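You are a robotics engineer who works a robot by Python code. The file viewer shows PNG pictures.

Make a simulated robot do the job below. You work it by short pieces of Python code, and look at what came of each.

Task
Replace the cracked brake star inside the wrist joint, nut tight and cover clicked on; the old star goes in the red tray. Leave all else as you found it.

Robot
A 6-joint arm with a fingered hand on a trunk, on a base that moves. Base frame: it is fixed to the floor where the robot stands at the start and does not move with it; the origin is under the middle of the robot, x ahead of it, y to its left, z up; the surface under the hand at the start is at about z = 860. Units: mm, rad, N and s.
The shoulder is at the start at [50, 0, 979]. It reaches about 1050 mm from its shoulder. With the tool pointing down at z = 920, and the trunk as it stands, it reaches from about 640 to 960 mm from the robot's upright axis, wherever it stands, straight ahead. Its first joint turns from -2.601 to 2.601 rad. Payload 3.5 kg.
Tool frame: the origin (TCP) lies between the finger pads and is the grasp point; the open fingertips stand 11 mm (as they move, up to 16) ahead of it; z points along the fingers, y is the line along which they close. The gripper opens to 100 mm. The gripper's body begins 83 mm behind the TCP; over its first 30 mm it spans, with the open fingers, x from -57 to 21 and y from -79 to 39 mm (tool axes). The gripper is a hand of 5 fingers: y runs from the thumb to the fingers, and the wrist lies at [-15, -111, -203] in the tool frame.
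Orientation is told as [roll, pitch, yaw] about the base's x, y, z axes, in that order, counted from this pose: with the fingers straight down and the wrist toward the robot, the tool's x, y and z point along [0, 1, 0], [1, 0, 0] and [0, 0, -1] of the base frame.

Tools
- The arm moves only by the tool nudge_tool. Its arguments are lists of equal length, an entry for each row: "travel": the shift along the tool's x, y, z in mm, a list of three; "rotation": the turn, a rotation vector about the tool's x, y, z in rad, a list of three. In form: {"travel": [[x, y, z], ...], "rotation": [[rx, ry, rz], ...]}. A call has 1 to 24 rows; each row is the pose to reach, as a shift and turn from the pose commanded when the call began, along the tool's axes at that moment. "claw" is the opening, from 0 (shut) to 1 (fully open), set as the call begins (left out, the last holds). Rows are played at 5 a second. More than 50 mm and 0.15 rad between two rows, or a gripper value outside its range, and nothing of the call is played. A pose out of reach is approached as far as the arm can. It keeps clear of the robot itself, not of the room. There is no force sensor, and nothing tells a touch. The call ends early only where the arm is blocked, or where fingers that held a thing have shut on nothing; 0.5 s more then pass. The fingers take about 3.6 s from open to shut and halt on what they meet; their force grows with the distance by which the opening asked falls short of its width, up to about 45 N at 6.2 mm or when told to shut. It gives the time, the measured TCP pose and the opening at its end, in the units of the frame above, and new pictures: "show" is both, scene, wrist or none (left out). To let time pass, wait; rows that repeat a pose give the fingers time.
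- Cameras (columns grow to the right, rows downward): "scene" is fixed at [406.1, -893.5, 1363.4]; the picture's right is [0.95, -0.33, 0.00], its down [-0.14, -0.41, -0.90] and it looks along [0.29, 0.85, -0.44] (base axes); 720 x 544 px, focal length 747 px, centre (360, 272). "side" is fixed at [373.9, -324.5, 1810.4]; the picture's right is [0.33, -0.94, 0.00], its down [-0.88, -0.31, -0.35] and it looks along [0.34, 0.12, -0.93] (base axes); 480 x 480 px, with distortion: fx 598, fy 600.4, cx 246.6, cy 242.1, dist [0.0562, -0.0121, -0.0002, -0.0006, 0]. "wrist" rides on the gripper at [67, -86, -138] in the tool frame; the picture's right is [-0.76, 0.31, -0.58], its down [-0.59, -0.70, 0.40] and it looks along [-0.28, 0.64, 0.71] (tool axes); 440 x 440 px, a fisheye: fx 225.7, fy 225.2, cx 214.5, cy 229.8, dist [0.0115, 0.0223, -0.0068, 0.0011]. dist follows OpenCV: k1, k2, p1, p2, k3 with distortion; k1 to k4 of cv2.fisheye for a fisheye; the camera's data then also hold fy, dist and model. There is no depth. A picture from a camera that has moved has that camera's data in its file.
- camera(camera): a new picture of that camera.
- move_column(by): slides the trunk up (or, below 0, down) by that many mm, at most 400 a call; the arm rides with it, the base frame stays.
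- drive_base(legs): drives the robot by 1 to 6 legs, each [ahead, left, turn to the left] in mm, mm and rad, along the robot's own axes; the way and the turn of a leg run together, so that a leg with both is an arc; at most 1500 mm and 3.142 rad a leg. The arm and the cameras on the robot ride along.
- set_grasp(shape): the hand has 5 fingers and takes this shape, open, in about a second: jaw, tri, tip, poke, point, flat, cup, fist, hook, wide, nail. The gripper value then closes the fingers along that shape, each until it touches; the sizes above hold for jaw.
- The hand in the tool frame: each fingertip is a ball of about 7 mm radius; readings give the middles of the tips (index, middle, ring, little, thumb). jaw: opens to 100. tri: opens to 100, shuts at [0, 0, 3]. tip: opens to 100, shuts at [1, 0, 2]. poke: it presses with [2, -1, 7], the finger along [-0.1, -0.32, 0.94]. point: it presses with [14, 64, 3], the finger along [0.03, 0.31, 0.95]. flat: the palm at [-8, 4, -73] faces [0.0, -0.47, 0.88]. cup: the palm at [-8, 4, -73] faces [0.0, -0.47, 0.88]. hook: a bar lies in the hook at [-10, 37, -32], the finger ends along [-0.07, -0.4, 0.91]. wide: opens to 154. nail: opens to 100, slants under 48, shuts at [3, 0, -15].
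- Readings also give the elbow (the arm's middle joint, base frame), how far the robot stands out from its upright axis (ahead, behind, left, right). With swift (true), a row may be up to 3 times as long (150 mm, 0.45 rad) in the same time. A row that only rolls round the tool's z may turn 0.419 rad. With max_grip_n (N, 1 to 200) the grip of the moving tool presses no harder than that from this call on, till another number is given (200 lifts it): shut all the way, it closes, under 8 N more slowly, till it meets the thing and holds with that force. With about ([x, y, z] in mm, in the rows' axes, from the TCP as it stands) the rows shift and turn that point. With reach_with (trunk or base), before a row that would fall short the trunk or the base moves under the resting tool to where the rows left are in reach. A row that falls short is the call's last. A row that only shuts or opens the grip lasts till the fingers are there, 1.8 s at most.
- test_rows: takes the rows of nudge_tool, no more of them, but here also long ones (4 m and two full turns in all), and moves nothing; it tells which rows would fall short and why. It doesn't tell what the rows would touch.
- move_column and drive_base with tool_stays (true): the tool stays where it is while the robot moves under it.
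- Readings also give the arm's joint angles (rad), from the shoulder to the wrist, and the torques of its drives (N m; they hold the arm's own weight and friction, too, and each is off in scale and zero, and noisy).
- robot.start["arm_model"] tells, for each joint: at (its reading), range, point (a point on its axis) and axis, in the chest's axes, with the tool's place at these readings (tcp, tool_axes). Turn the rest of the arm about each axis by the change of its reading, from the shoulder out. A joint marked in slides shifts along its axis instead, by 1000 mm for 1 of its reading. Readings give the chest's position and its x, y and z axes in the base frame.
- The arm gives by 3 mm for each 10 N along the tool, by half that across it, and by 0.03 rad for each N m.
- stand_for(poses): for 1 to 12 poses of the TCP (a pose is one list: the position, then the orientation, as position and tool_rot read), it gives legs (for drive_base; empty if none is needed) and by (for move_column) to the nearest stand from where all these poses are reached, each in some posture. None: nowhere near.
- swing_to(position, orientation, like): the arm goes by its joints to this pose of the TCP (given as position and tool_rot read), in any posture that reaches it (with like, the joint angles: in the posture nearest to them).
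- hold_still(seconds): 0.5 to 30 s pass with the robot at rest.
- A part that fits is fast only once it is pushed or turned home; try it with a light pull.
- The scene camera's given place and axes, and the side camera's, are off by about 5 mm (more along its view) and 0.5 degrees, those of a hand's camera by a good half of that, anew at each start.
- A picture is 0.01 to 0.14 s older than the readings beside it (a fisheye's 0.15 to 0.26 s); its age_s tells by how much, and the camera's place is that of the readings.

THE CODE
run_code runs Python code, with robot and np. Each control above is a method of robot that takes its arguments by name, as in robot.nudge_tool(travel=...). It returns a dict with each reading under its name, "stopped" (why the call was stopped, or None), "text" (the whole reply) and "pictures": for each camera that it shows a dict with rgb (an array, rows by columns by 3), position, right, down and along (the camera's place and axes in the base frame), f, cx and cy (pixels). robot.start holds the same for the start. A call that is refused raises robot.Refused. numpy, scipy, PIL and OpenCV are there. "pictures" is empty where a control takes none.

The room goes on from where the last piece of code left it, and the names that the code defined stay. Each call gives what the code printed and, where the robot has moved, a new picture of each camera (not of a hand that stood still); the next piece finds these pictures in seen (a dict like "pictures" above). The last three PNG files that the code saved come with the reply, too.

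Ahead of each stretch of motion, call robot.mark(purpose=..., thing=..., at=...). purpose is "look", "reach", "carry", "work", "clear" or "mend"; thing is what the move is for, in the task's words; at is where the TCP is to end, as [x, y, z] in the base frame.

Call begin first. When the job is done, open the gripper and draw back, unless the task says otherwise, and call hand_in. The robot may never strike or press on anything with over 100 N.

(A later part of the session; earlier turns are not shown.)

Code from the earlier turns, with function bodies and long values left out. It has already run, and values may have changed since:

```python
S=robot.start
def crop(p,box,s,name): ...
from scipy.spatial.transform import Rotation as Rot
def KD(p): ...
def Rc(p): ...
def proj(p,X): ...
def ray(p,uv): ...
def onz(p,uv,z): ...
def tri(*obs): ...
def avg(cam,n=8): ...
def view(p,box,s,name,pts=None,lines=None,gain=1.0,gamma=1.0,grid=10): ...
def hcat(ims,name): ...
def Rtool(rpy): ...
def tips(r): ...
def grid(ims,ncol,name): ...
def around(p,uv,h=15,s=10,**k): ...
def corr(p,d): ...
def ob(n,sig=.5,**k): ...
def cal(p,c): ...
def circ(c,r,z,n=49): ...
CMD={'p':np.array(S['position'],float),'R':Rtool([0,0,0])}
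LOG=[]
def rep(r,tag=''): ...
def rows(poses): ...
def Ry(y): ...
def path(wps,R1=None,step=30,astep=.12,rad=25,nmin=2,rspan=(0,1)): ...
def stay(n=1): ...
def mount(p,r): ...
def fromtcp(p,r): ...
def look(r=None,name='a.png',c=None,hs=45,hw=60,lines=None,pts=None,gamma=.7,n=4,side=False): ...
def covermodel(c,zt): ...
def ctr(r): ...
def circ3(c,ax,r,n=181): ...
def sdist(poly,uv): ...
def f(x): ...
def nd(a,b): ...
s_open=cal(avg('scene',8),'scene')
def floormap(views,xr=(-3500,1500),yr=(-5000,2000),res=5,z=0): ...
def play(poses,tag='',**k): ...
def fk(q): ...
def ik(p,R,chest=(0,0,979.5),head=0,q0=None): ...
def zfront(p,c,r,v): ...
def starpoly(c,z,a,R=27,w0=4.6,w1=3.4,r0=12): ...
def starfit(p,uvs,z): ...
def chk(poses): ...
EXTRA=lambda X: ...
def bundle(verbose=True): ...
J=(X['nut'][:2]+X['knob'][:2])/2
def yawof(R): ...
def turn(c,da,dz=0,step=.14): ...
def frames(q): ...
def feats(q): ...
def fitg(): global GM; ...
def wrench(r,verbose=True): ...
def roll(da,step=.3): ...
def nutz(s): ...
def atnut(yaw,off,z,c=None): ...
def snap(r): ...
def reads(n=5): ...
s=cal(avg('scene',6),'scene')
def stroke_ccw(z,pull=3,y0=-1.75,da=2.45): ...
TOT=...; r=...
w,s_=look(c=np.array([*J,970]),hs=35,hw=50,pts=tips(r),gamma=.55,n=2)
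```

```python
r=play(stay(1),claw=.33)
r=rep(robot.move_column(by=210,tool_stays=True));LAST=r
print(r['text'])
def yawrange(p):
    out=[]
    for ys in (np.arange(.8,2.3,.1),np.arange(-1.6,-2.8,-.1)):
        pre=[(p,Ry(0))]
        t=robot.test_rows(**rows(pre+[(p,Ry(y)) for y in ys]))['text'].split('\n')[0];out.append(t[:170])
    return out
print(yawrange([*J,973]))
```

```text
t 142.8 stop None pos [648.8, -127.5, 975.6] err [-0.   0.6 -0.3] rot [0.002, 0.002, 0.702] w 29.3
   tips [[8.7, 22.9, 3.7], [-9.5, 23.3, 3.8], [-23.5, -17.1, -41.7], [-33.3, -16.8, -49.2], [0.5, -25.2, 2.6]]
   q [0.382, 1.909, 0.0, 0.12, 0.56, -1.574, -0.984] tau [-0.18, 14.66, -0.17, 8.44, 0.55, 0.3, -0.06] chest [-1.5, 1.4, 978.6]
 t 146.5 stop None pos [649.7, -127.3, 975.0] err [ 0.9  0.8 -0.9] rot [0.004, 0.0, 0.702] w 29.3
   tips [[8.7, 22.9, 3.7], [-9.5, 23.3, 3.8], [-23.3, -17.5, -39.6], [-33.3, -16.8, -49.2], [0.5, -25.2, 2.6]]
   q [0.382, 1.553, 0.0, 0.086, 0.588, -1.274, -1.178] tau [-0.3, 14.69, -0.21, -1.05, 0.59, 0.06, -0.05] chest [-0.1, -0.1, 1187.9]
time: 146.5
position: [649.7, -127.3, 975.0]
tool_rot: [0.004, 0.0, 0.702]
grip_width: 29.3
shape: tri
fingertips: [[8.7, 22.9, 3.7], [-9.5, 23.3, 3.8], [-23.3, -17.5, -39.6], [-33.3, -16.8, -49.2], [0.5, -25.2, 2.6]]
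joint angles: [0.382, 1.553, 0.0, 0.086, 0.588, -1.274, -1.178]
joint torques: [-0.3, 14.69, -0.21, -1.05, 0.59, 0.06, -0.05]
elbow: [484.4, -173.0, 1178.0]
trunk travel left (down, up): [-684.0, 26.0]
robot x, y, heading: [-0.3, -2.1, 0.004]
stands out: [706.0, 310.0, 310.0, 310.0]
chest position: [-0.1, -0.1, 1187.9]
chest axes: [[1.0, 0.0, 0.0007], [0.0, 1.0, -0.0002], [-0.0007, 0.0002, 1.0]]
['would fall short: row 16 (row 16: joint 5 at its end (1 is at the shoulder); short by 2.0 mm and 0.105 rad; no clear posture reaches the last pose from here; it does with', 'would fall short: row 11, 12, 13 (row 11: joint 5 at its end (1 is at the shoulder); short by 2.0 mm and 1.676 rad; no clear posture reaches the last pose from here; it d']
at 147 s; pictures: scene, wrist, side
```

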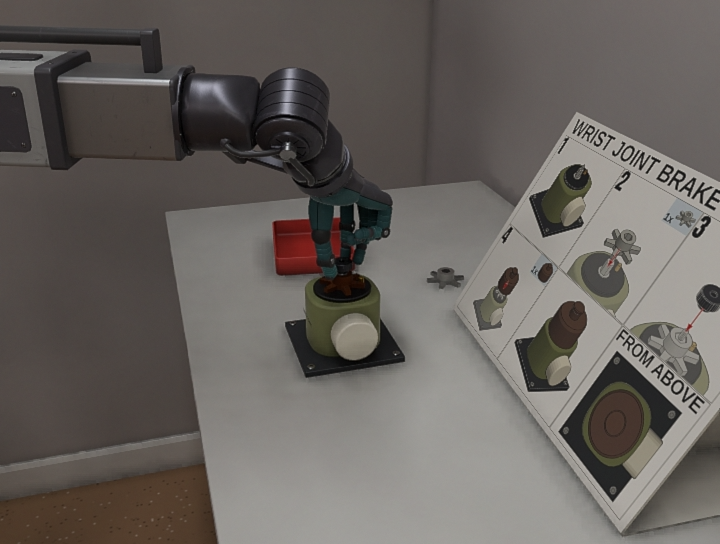

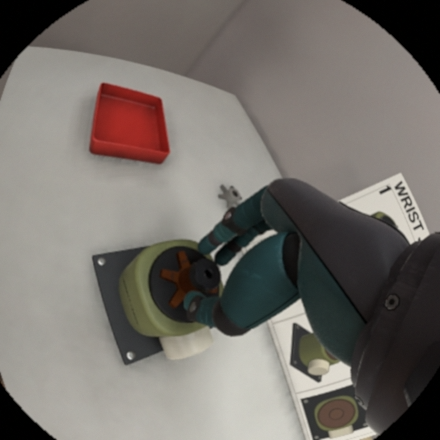

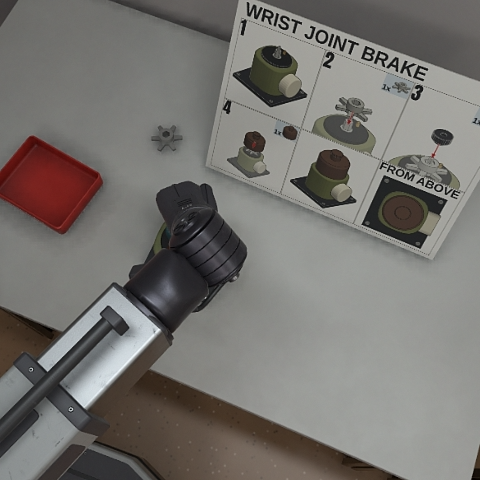

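```python
FREE=[S]+[l[3] for l in LOG if l[3]['grip_width']>27 or l[3]['grip_width'] in(16.3,0.1)];fitg()
JC=J+[-.2,-.6]
def stroke_ccw(z,pull=3.5,y0=-2.25,da=4.15):
    if LAST['grip_width']<26: r=play(stay(1),claw=.33)
    yc=yawof(CMD['R']);n=int(np.ceil((yc-y0)/.25));p0=CMD['p'].copy();p1=np.r_[JC,z]
    r=play(chk([(p0+(p1-p0)*t,Ry(yc+(y0-yc)*t)) for t in np.arange(1,n+1)/n]),swift=True)
    r=play(stay(1),claw=.14,max_grip_n=10);snap(r)
    P_=roll(da,.2);P_+=[(P_[-1][0]+[0,0,pull],P_[-1][1])]
    r=play(chk(P_));snap(r)
    return r
robot.mark(purpose='work',thing='nut (unscrew)',at=[J[0],J[1],976])
IM=[];r=stroke_ccw(973.3);TOT+=4.15
w,s_=look(c=np.array([*J,970]),hs=35,hw=50,pts=tips(r),gamma=.55,n=2)
```

```text
0 [-0.526] 0.349
1 [-2.287 14.09  27.338  1.277] 0.324
3 [ 0.124 25.426] 0.372
4 [-0.069  0.789  0.004 -0.323] 0.043
5 [-0.098  0.827  0.016 -4.986] 0.069
6 [-1.489  0.583  2.325] 0.039
 t 149.4 stop None pos [648.2, -127.7, 974.1] err [-0.3  0.7  0.8] rot [0.003, 0.002, -2.243] w 29.3
   tips [[8.7, 22.9, 3.7], [-9.5, 23.3, 3.8], [-23.3, -17.5, -39.6], [-33.3, -16.8, -49.2], [0.5, -25.2, 2.6]]
   q [0.047, 1.553, 0.0, 0.176, -0.546, -1.913, 2.103] tau [0.31, 15.77, -0.42, -0.28, -0.63, -0.47, -0.15] chest [0.2, 0.2, 1187.9]
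 t 150.7 stop None pos [648.4, -127.9, 973.9] err [-0.1  0.5  0.6] rot [0.0, 0.001, -2.242] w 20.7
   tips [[9.3, 14.4, 3.8], [-8.3, 16.7, 2.7], [-24.0, -18.0, -46.5], [-30.8, -17.9, -55.2], [0.1, -17.0, 3.4]]
   q [0.049, 1.553, 0.0, 0.178, -0.546, -1.915, 2.101] tau [-0.15, 16.68, 0.0, -1.24, -0.77, -0.46, -0.08] chest [0.2, 0.3, 1187.9]
   centre [-1.5  0.5] 17.6 angles [ 52. 113. -85.] nut by pose [ 0.2 -0.3  3.9]
   F tool [ 0.1 -0.6  0.3] Tz -0.06
Traceback (most recent call last):
  File "code44", line 13, in <module>
    IM=[];r=stroke_ccw(973.3);TOT+=4.15
            ~~~~~~~~~~^^^^^^^
  File "code44", line 10, in stroke_ccw
    r=play(chk(P_));snap(r)
           ~~~^^^^
  File "code26", line 4, in chk
    if 'every row is in reach' not in t: raise RuntimeError(t)
                                         ^^^^^^^^^^^^^^^^^^^^^
RuntimeError: would fall short: row 16, 17, 18, 19, 20, 21, 22 (row 16: joint 5 at its end (1 is at the shoulder); short by 2.0 mm and 2.88 rad; another posture of the arm reaches the last pose; with reach_with the robot looks for a place from which the rows are in reach)
at 151 s; pictures: scene, wrist, side
```

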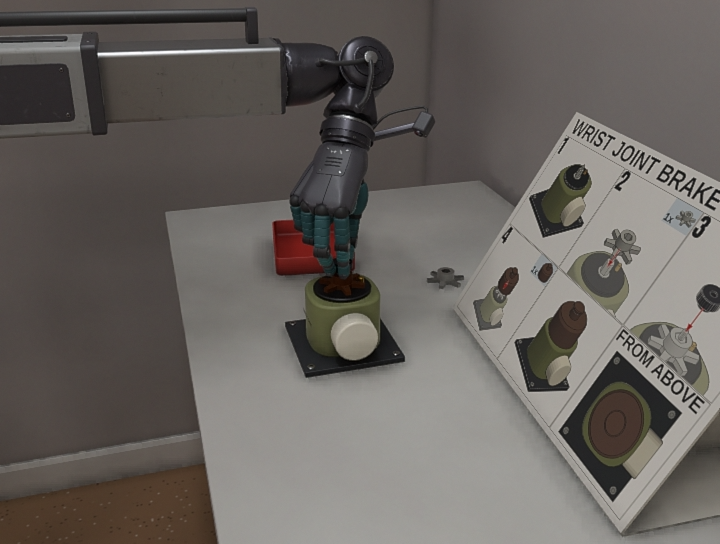

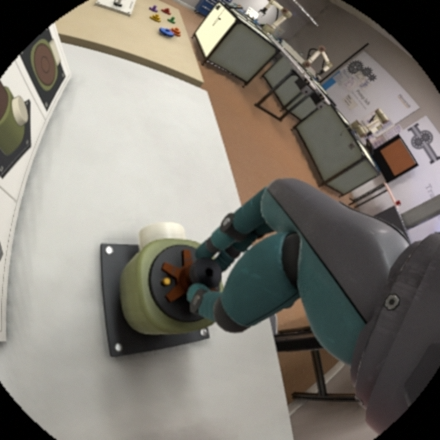

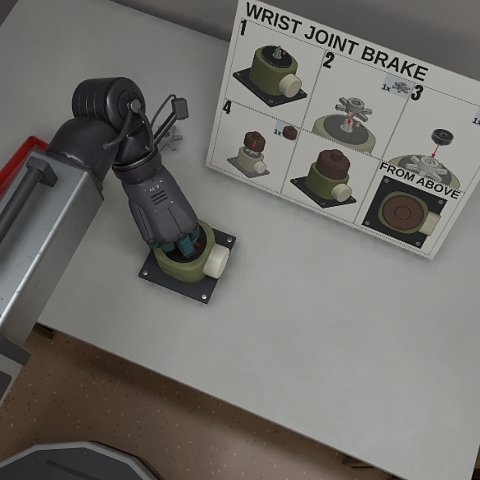

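```python
def rows(poses):
    tr=[(CMD['R'].T@(np.array(p)-CMD['p'])).round(5).tolist() for p,R in poses];ro=[];prev=np.zeros(3)
    for p,R in poses:
        v=Rot.from_matrix(CMD['R'].T@R).as_rotvec();n=np.linalg.norm(v)
        if n>1e-6:
            v2=v-2*np.pi*v/n
            if np.linalg.norm(v2-prev)<np.linalg.norm(v-prev):v=v2
        prev=v;ro.append(v.round(7).tolist())
    return dict(travel=tr,rotation=ro)
P_=roll(4.15,.2);P_+=[(P_[-1][0]+[0,0,3.5],P_[-1][1])]
r=play(chk(P_));snap(r);TOT+=4.15
w,s_=look(c=np.array([*J,970]),hs=35,hw=50,pts=tips(r),gamma=.55,n=2)
```

```text
t 155.6 stop None pos [648.8, -128.4, 975.1] err [ 0.3  0.  -1.7] rot [-0.001, 0.002, 1.907] w 16.1
   tips [[9.9, 13.3, 3.9], [-9.2, 14.8, 3.0], [-23.3, -19.1, -55.4], [-32.0, -16.9, -63.5], [1.6, -17.9, 2.9]]
   q [0.337, 1.557, 0.0, 0.209, 0.529, -1.943, -2.147] tau [1.57, 19.67, 0.16, -0.86, 0.39, -1.15, -0.06] chest [0.4, 0.1, 1187.8]
   centre [-0.8 -0.6] 17.5 angles [ 52. 119. -82.] nut by pose [-0.1  0.6  5.1]
   F tool [-2.4  2.1  4.8] Tz -0.04
at 156 s; pictures: scene, wrist, side, a.png
```

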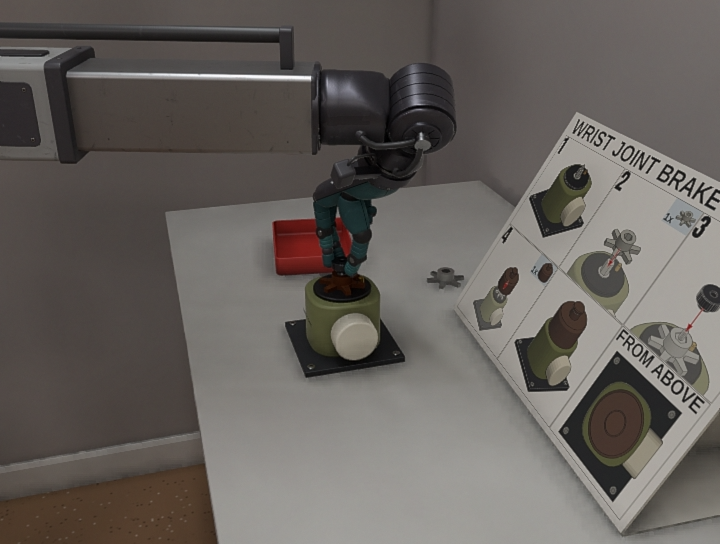

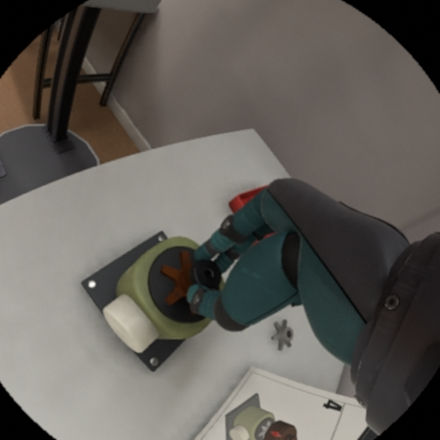

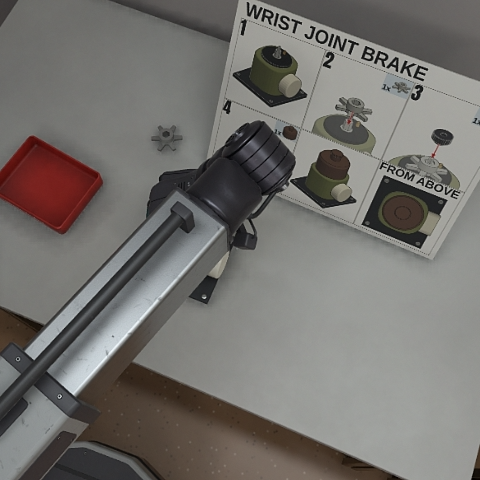

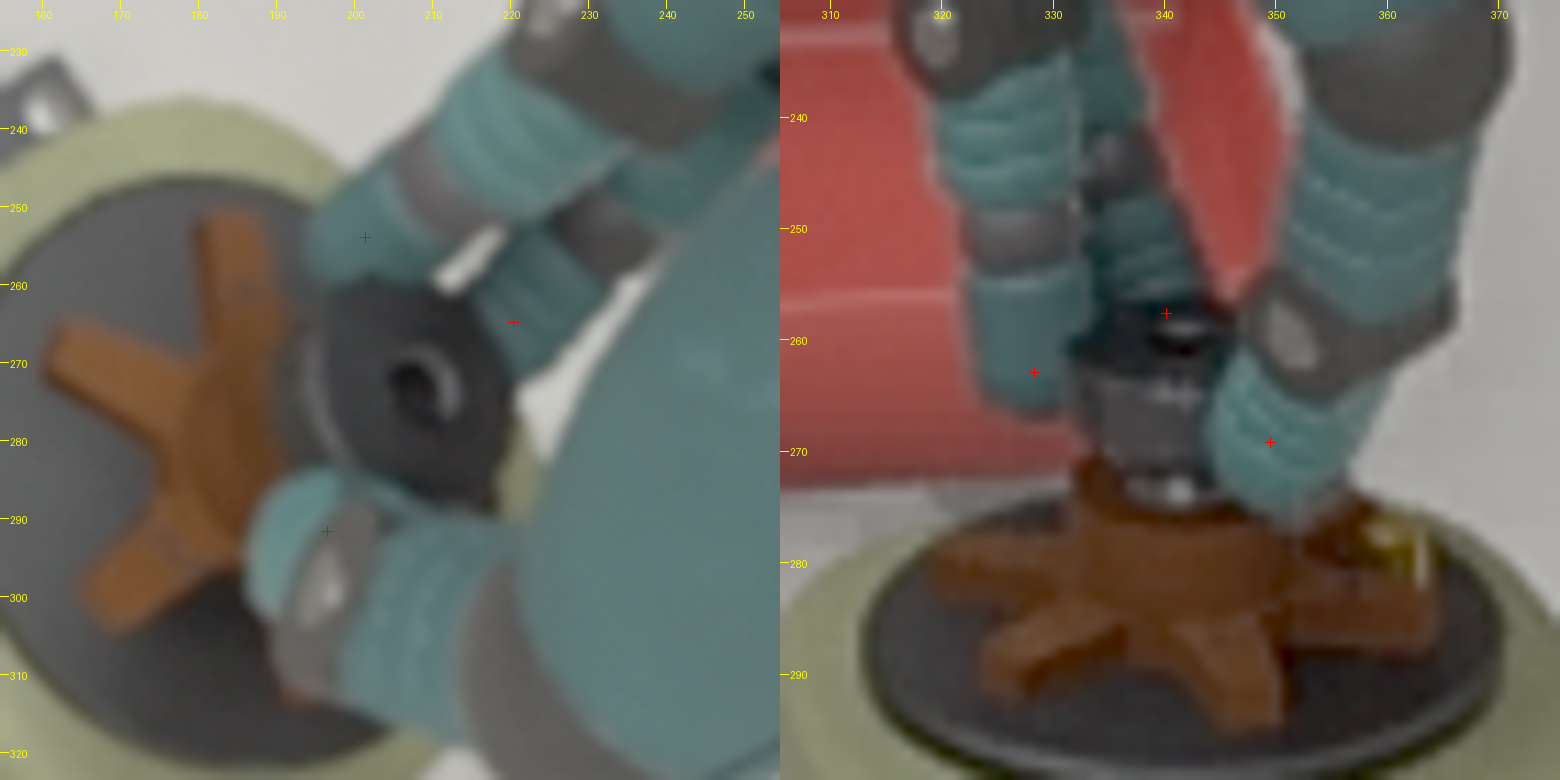

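```python
for k in range(2):
    IM=[];r=stroke_ccw(971.0+1.25*TOT/2/np.pi);TOT+=4.15
    F=wrench(r,False);print('TOT',TOT,'Fz',F[2])
    if F[2]>-2.5 or r['stopped']:break
w,s_=look(c=np.array([*J,970]),hs=35,hw=50,pts=tips(r),gamma=.55,n=2)
```

```text
t 157.1 stop None pos [648.7, -128.4, 976.6] err [ 0.2  0.  -0.2] rot [0.001, 0.0, 1.905] w 32.9
   tips [[8.6, 23.3, 3.9], [-8.3, 23.2, 4.0], [-23.7, -16.6, -44.7], [-32.9, -18.1, -52.3], [0.2, -24.4, 2.8]]
   q [0.339, 1.559, 0.0, 0.209, 0.531, -1.944, -2.143] tau [-0.65, 16.64, -0.61, -0.34, 0.48, -0.61, -0.13] chest [0.1, -0.2, 1187.9]
 t 160.9 stop None pos [649.1, -128.1, 974.5] err [0.6 0.3 0.4] rot [0.0, 0.001, -2.248] w 32.9
   tips [[8.6, 23.3, 3.9], [-8.3, 23.2, 4.0], [-24.1, -16.4, -41.5], [-34.6, -16.6, -49.3], [0.2, -24.4, 2.8]]
   q [0.049, 1.553, 0.0, 0.178, -0.541, -1.918, 2.105] tau [0.5, 16.35, -0.21, -0.35, -0.64, -0.53, -0.16] chest [0.3, 0.2, 1187.9]
 t 162.4 stop None pos [649.4, -127.8, 974.2] err [0.9 0.6 0.1] rot [-0.006, 0.002, -2.245] w 22.2
   tips [[8.4, 17.5, 4.3], [-9.4, 16.1, 3.6], [-23.3, -17.6, -47.5], [-32.2, -16.9, -57.8], [0.0, -16.8, 2.2]]
   q [0.049, 1.553, 0.0, 0.178, -0.541, -1.918, 2.101] tau [0.28, 17.06, -0.29, -1.64, -1.08, -0.68, -0.1] chest [0.4, 0.4, 1187.9]
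   centre [0.7 1.2] 18.0 angles [ 65. 124. -92.] nut by pose [-0.5  0.4  4.2]
   F tool [ 0.1 -1.6  1.5] Tz -0.08
 t 167.2 stop None pos [649.0, -128.6, 975.6] err [ 0.5 -0.2 -2. ] rot [-0.002, 0.001, 1.903] w 16.9
   tips [[9.4, 14.8, 4.3], [-9.9, 14.9, 2.7], [-23.0, -20.1, -53.6], [-31.3, -17.3, -62.7], [0.3, -17.8, 2.6]]
   q [0.339, 1.559, 0.0, 0.208, 0.531, -1.941, -2.145] tau [-1.63, 19.82, -0.14, -1.16, 1.21, -0.97, -0.02] chest [0.4, -0.7, 1188.5]
   centre [-0.3 -0.1] 17.8 angles [ 57. 123. -88.] nut by pose [0.  0.8 5.6]
   F tool [ 0.3 -1.8  4.8] Tz 0.02
TOT 19.75 Fz -4.7660035157010565
 t 168.9 stop None pos [648.1, -127.0, 978.4] err [-0.4  1.4  0.8] rot [-0.001, 0.004, 1.9] w 32.2
   tips [[9.3, 24.0, 4.1], [-9.5, 24.1, 3.0], [-22.7, -17.1, -42.2], [-34.1, -16.0, -50.4], [0.7, -25.6, 2.9]]
   q [0.339, 1.56, 0.0, 0.208, 0.531, -1.943, -2.14] tau [-0.5, 17.14, -0.29, -0.16, 0.45, -0.48, -0.11] chest [-0.0, -0.3, 1188.6]
 t 172.7 stop None pos [648.4, -127.9, 973.6] err [-0.1  0.5 -1.3] rot [0.003, -0.001, -2.243] w 32.2
   tips [[8.0, 24.6, 3.7], [-9.5, 24.1, 3.0], [-24.6, -17.1, -41.8], [-34.6, -15.7, -48.9], [0.7, -25.6, 2.9]]
   q [0.047, 1.553, 0.0, 0.178, -0.548, -1.915, 2.105] tau [-0.12, 16.03, 0.13, -0.97, -0.66, -0.53, -0.12] chest [-1.1, 0.9, 1188.6]
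 t 174.0 stop None pos [648.3, -127.9, 973.6] err [-0.2  0.5 -1.3] rot [0.0, -0.001, -2.243] w 17.6
   tips [[9.7, 15.2, 3.9], [-9.2, 15.0, 2.7], [-22.6, -18.0, -46.0], [-31.9, -18.0, -54.5], [0.2, -18.2, 3.2]]
   q [0.047, 1.553, 0.0, 0.178, -0.546, -1.918, 2.101] tau [-0.32, 16.41, -0.28, -0.23, -0.77, -0.35, -0.02] chest [-1.3, 0.9, 1188.6]
   centre [ 0.4 -0.2] 18.0 angles [ 59. 122. -91.] nut by pose [ 0.3 -0.3  3.6]
   F tool [-0.5 -0.1 -0.1] Tz 0.01
 t 178.8 stop None pos [648.7, -127.5, 975.8] err [ 0.2  0.9 -2.6] rot [-0.002, 0.003, 1.904] w 16.4
   tips [[7.6, 14.3, 4.2], [-9.2, 15.0, 2.7], [-22.2, -19.9, -54.3], [-30.7, -17.4, -61.8], [0.2, -18.2, 3.2]]
   q [0.337, 1.559, 0.0, 0.208, 0.529, -1.941, -2.143] tau [1.98, 19.38, -0.07, -0.38, 0.44, -1.16, -0.01] chest [-0.7, 0.6, 1188.5]
   centre [-1.4 -0.7] 17.5 angles [ 59. 116. -85.] nut by pose [ 0.1 -0.3  5.8]
   F tool [-2.3  2.4  4.8] Tz 0.02
TOT 23.9 Fz -4.828205152710511
at 179 s; pictures: scene, wrist, side, a.png
```

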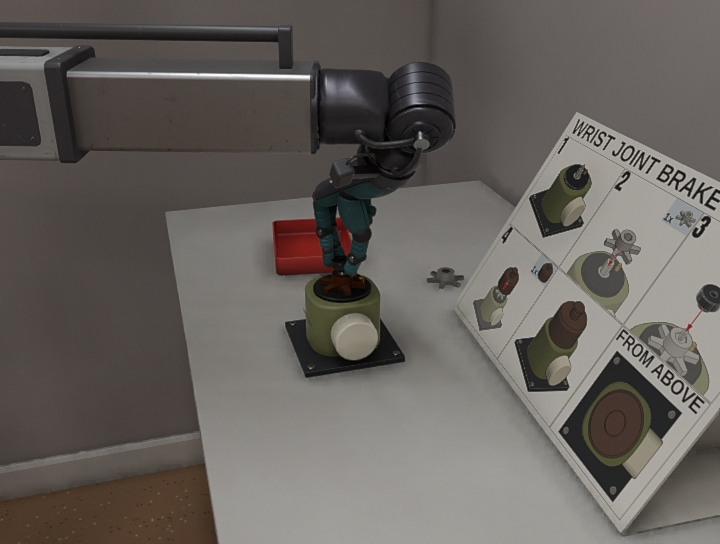

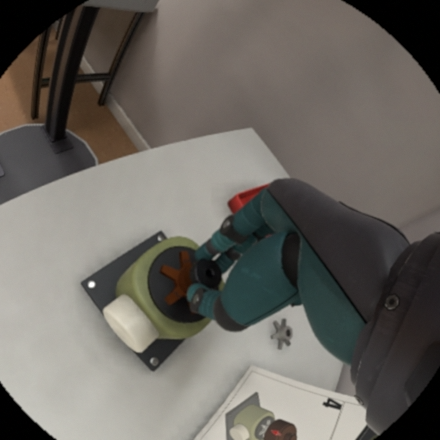

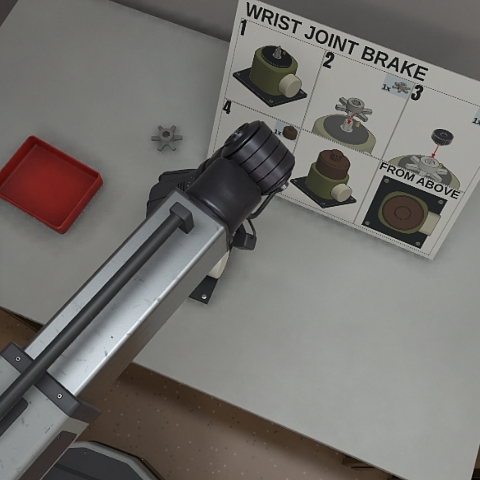

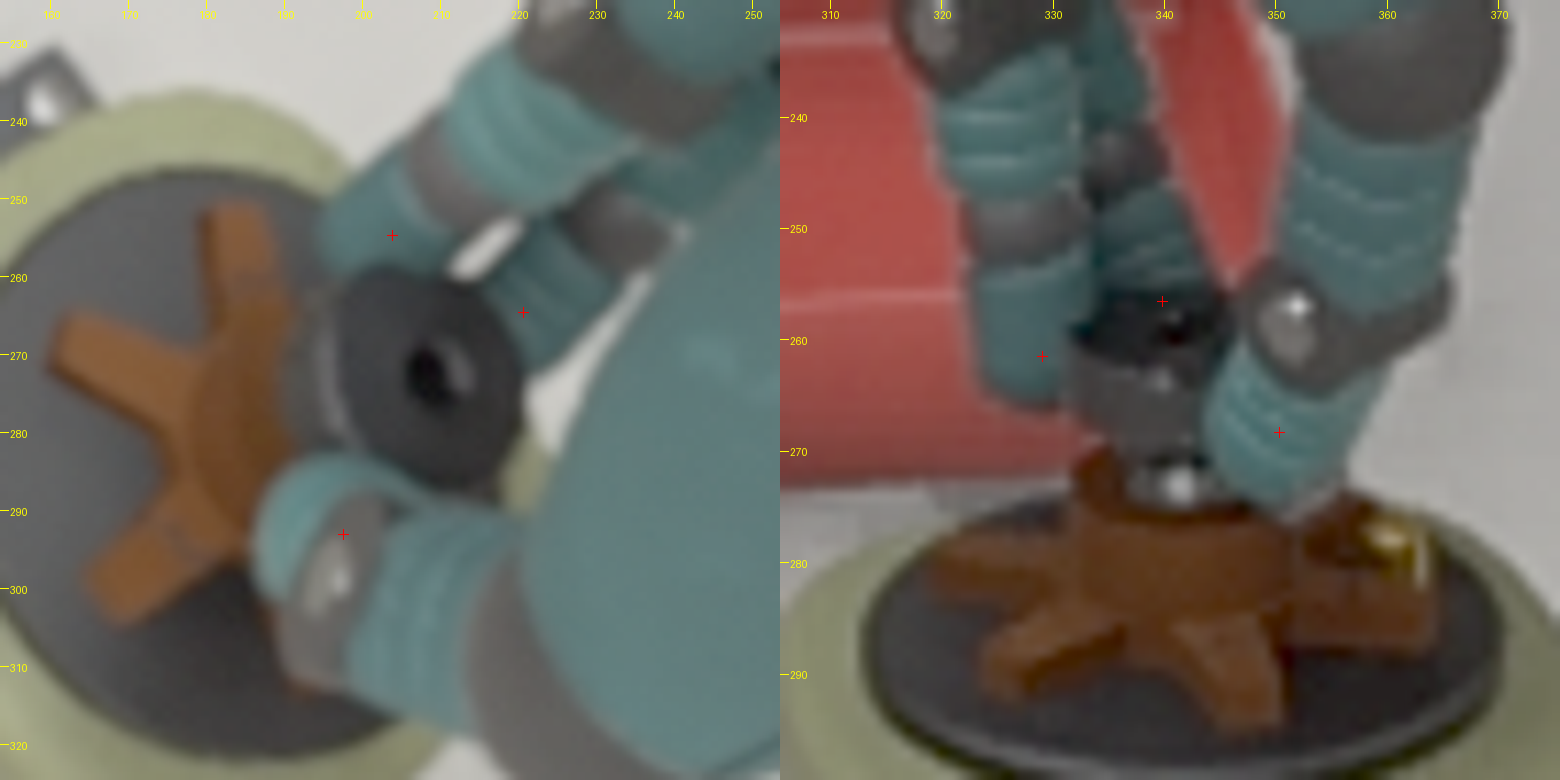

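```python
NP=[s_]
for k in range(3):
    IM=[];r=stroke_ccw(971.3+1.0*TOT/2/np.pi);TOT+=4.15
    F=wrench(r,False);print('TOT',TOT,'Fz',F[2]);NP.append(cal(avg('scene',3),'scene'))
    if F[2]>-2.5 or r['stopped']:break
w,s_=look(c=np.array([*J,970]),hs=35,hw=50,pts=tips(r),gamma=.55,n=2)
hcat([view(p,(326,248,356,284),14,None,gain=3,gamma=.6,grid=5) for p in NP],'b.png')
```

```text
t 180.5 stop None pos [647.1, -128.4, 978.2] err [-1.4  0.  -0.2] rot [0.002, 0.002, 1.901] w 31.6
   tips [[9.4, 24.5, 3.8], [-9.3, 23.8, 4.4], [-24.2, -17.4, -40.7], [-33.3, -15.8, -48.2], [0.4, -24.6, 2.8]]
   q [0.337, 1.56, 0.0, 0.208, 0.531, -1.943, -2.14] tau [-0.68, 17.08, -0.25, -0.24, 0.53, -0.54, -0.16] chest [-1.3, 0.5, 1188.6]
 t 184.4 stop None pos [647.4, -127.2, 975.9] err [-1.1  1.2  0.8] rot [0.002, -0.004, -2.246] w 31.6
   tips [[9.4, 24.5, 3.8], [-9.3, 23.8, 4.4], [-24.2, -17.4, -40.7], [-33.3, -15.8, -48.2], [0.4, -24.6, 2.8]]
   q [0.047, 1.555, 0.0, 0.178, -0.55, -1.92, 2.105] tau [-0.02, 15.28, -0.33, -0.86, -0.78, -0.53, -0.12] chest [-1.2, 0.9, 1188.6]
 t 185.7 stop None pos [647.8, -127.1, 975.6] err [-0.7  1.3  0.5] rot [0.001, -0.008, -2.245] w 19.6
   tips [[8.8, 15.5, 3.9], [-8.8, 16.4, 3.5], [-23.1, -18.0, -47.0], [-31.5, -16.8, -56.0], [0.3, -18.2, 2.7]]
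   q [0.047, 1.555, 0.0, 0.178, -0.552, -1.922, 2.101] tau [0.25, 16.73, -0.24, -1.52, -0.79, -0.7, -0.09] chest [-1.1, 1.0, 1188.6]
   centre [-0.8  0. ] 18.2 angles [ 58. 116. -86.] nut by pose [ 1.2 -0.1  5.6]
   F tool [ 0.5 -1.1  0.6] Tz -0.02
 t 190.6 stop None pos [648.7, -128.3, 978.9] err [0.2 0.1 0.3] rot [0.002, 0.006, 1.906] w 18.0
   tips [[9.3, 14.5, 4.0], [-9.2, 14.7, 3.1], [-23.0, -20.3, -55.4], [-32.1, -16.8, -63.3], [1.7, -17.9, 3.1]]
   q [0.337, 1.562, 0.0, 0.209, 0.527, -1.944, -2.142] tau [-0.44, 16.5, -0.3, 0.07, 0.55, -0.41, -0.06] chest [-1.3, 0.6, 1188.6]
   centre [-0.1 -0.4] 17.6 angles [ 58. 121. -84.] nut by pose [-0.2  0.5  8.9]
   F tool [ 0.2 -0.  -0.8] Tz 0.08
TOT 28.049999999999997 Fz 0.8390928323554881
at 191 s; pictures: scene, wrist, side, a.png, b.png
```

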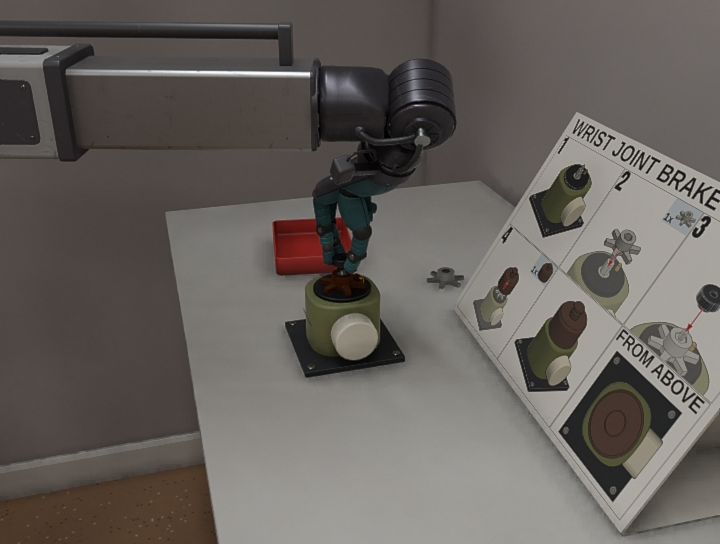

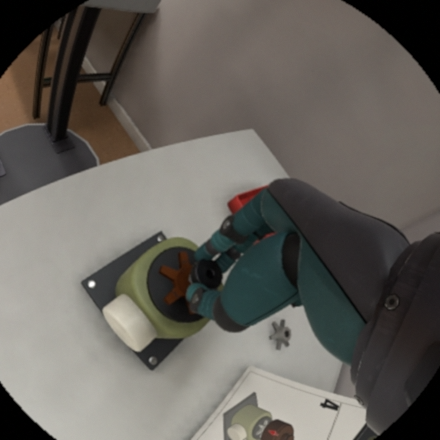

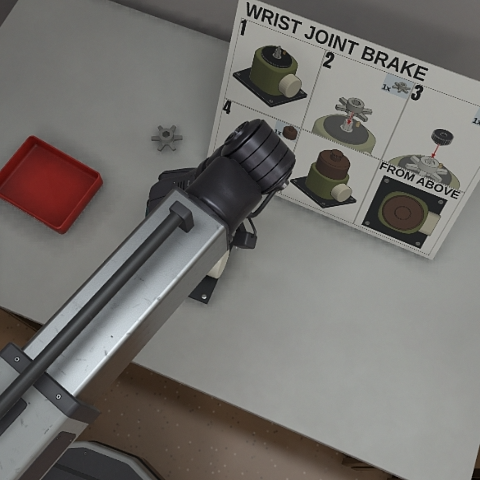

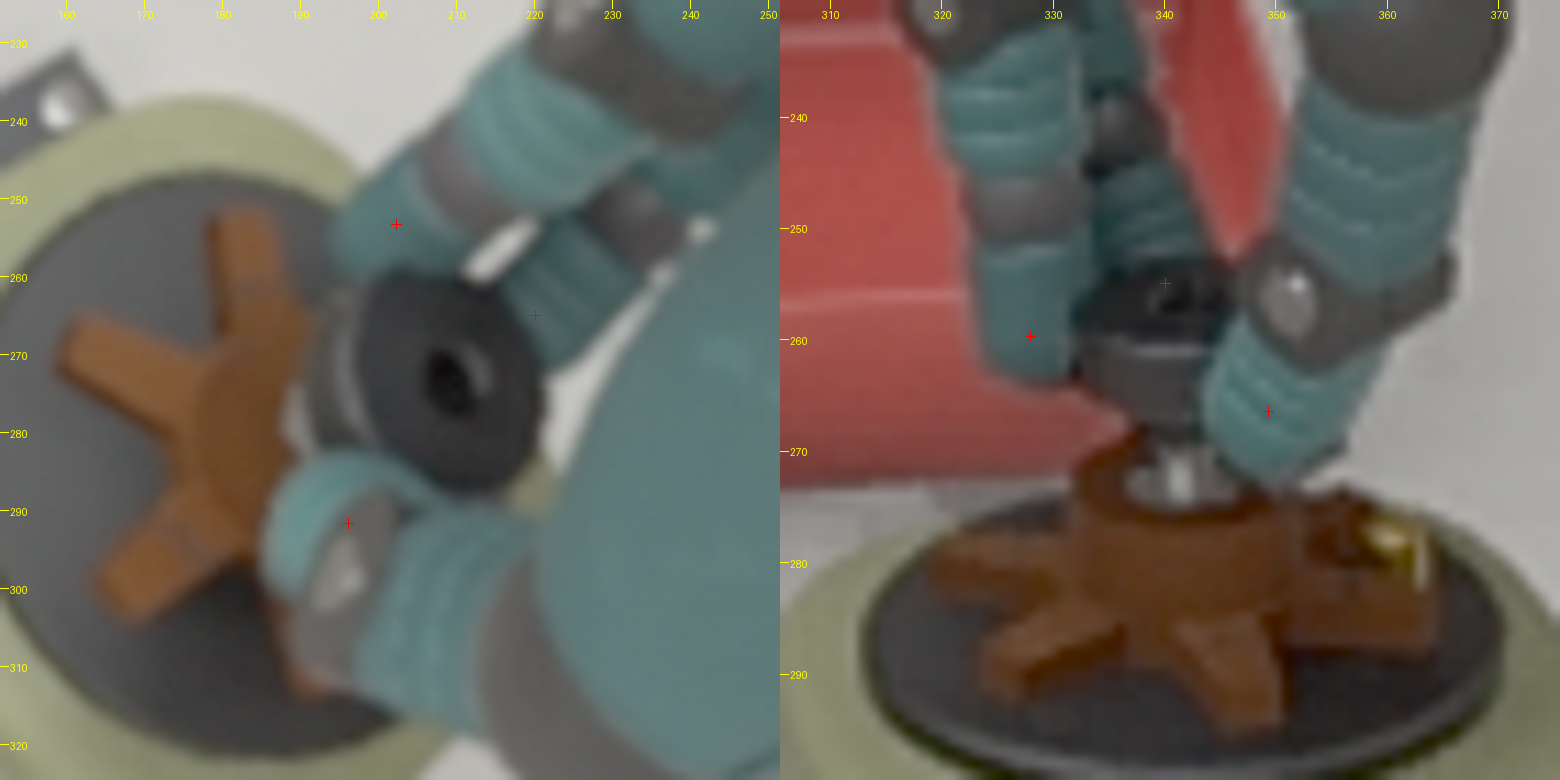

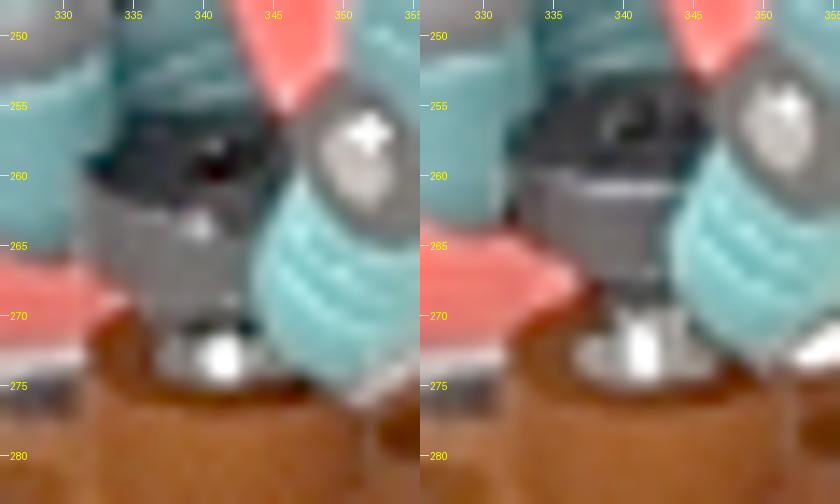

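```python
NUTP=np.array([748.,-12.])
robot.mark(purpose='carry',thing='nut',at=[*NUTP,871])
p=CMD['p'].copy()
r=play([(p+[0,0,d],CMD['R']) for d in (3,8,15,22)]);IM=[];snap(r)
assert r['grip_width']>15 and np.abs(ctr(r)[0]).max()<2.5
r=play(chk(path([[735,-27,1002],[*NUTP,940],[*NUTP,874]],Ry(0.3),step=16,rad=30,rspan=(0,.85))));snap(r)
w,s_,d_=look(c=np.array([*NUTP,866]),hs=30,hw=45,pts=tips(r),gamma=.65,n=2,side=True)
```

```text
t 192.5 stop None pos [648.6, -127.4, 1001.3] err [0.1 1.  0.7] rot [0.001, 0.007, 1.901] w 17.7
   tips [[9.3, 14.5, 4.0], [-9.2, 14.7, 3.1], [-23.0, -20.3, -55.4], [-32.1, -16.8, -63.3], [0.7, -17.6, 2.9]]
   q [0.337, 1.595, 0.0, 0.208, 0.534, -1.972, -2.121] tau [-0.48, 16.58, -0.37, 0.84, 0.48, -0.54, -0.15] chest [-1.2, 0.5, 1188.6]
   centre [-0.1 -0.2] 17.4 angles [ 57. 121. -87.] nut by pose [-0.  -0.2 31.3]
   F tool [-0.   0.2 -0.6] Tz -0.07
 t 197.1 stop None pos [747.2, -10.1, 872.9] err [-0.8  1.9 -1.1] rot [-0.003, 0.001, 0.307] w 17.8
   tips [[8.5, 12.8, 4.0], [-8.8, 14.9, 1.3], [-23.0, -20.3, -55.4], [-32.1, -16.8, -63.3], [0.8, -17.8, 3.2]]
   q [0.096, 1.388, 0.0, 0.129, 0.328, -0.808, -0.559] tau [-0.56, 16.1, -0.12, -4.92, 0.19, 0.66, -0.1] chest [-1.2, 1.0, 1188.6]
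   centre [-1.9 -0.8] 17.2 angles [ 53. 114. -81.] nut by pose [ -82.8 -129.5  -96.7]
   F tool [0.1 0.3 0.6] Tz 0.02
at 197 s; pictures: scene, wrist, side, a.png
```

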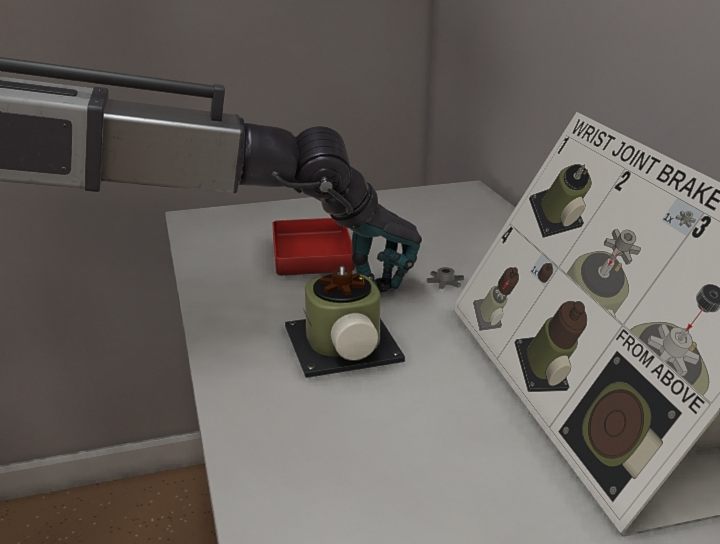

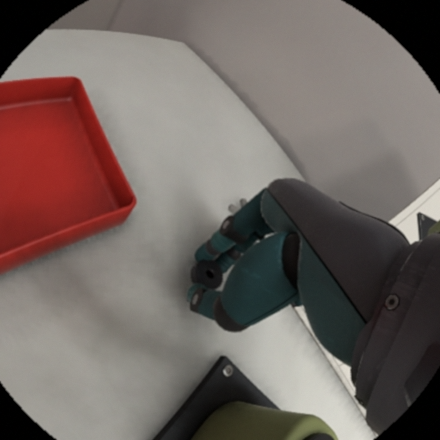

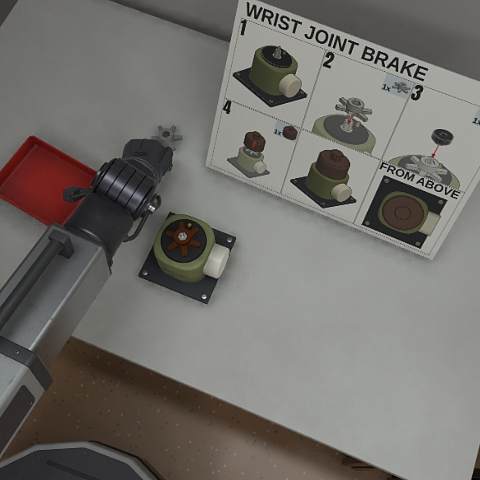

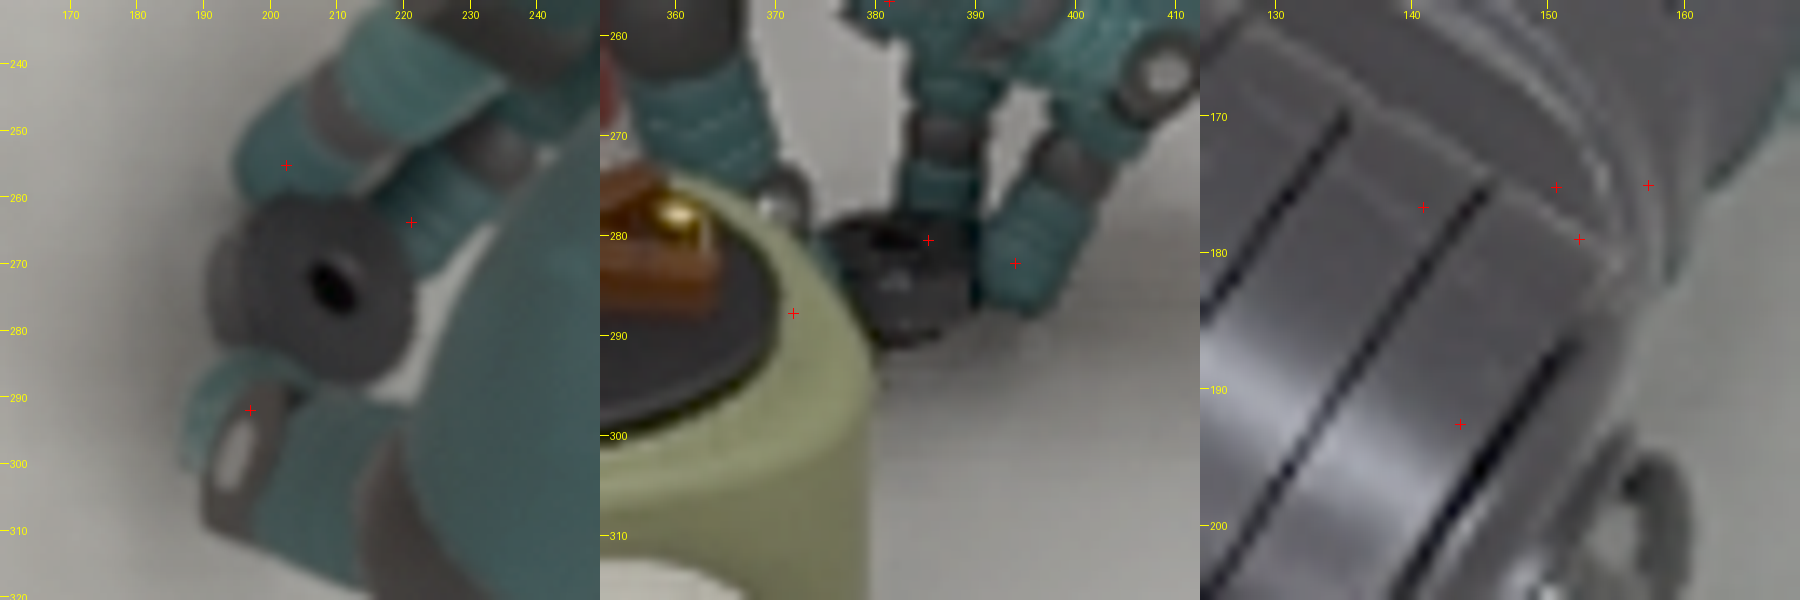

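```python
d_stud=cal(avg('side',10),'side');s_stud=cal(avg('scene',10),'scene')
p=CMD['p'].copy()
r=play([(p+[0,0,-2],CMD['R']),(p+[0,0,-3.5],CMD['R'])]);snap(r)
robot.mark(purpose='clear',thing='nut',at=CMD['p'].tolist())
r=play(stay(1),claw=.36);snap(r)
w,s_=look(c=np.array([*NUTP,866]),hs=30,hw=45,pts=tips(r),gamma=.65,n=3);w_nut=w;r_nut=r;NUTCMD=CMD['p'].copy()
c=np.array([*J,960])
hcat([around(p,proj(p,c)[0],h=22,s=18,gamma=.6) for p in (s_stud,d_stud)],'b.png')
```

```text
t 197.9 stop None pos [747.2, -8.9, 872.3] err [-0.8  3.1  1.8] rot [-0.003, 0.003, 0.307] w 17.9
   tips [[8.5, 12.8, 4.0], [-8.2, 14.7, 3.0], [-23.0, -20.3, -55.4], [-32.1, -16.8, -63.3], [-1.5, -17.8, 3.3]]
   q [0.096, 1.384, 0.0, 0.129, 0.328, -0.806, -0.56] tau [0.54, 14.68, -0.22, -4.91, 0.13, 0.24, -0.17] chest [-1.4, 1.0, 1188.6]
   centre [-1.5 -0.9] 16.9 angles [ 54. 113. -90.] nut by pose [ -83.9 -130.1  -97.1]
   F tool [ 0.6  1.1 -1.1] Tz -0.15
 t 200.0 stop None pos [747.1, -9.1, 872.0] err [-0.9  2.9  1.5] rot [-0.003, 0.003, 0.307] w 35.4
   tips [[8.1, 23.9, 3.2], [-7.9, 23.8, 2.4], [-23.2, -17.1, -42.1], [-32.6, -16.0, -50.9], [0.3, -24.3, 1.9]]
   q [0.096, 1.384, 0.0, 0.129, 0.33, -0.805, -0.56] tau [-0.57, 14.97, -0.21, -4.88, 0.09, 0.34, -0.11] chest [-1.4, 1.0, 1188.6]
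   centre [0.2 0.4] 24.7 angles [ 71. 109. -90.] nut by pose [ -83.7 -129.9  -97.4]
   F tool [-0.1  0.6 -1.1] Tz 0.0
at 200 s; pictures: scene, wrist, side, a.png, b.png
```

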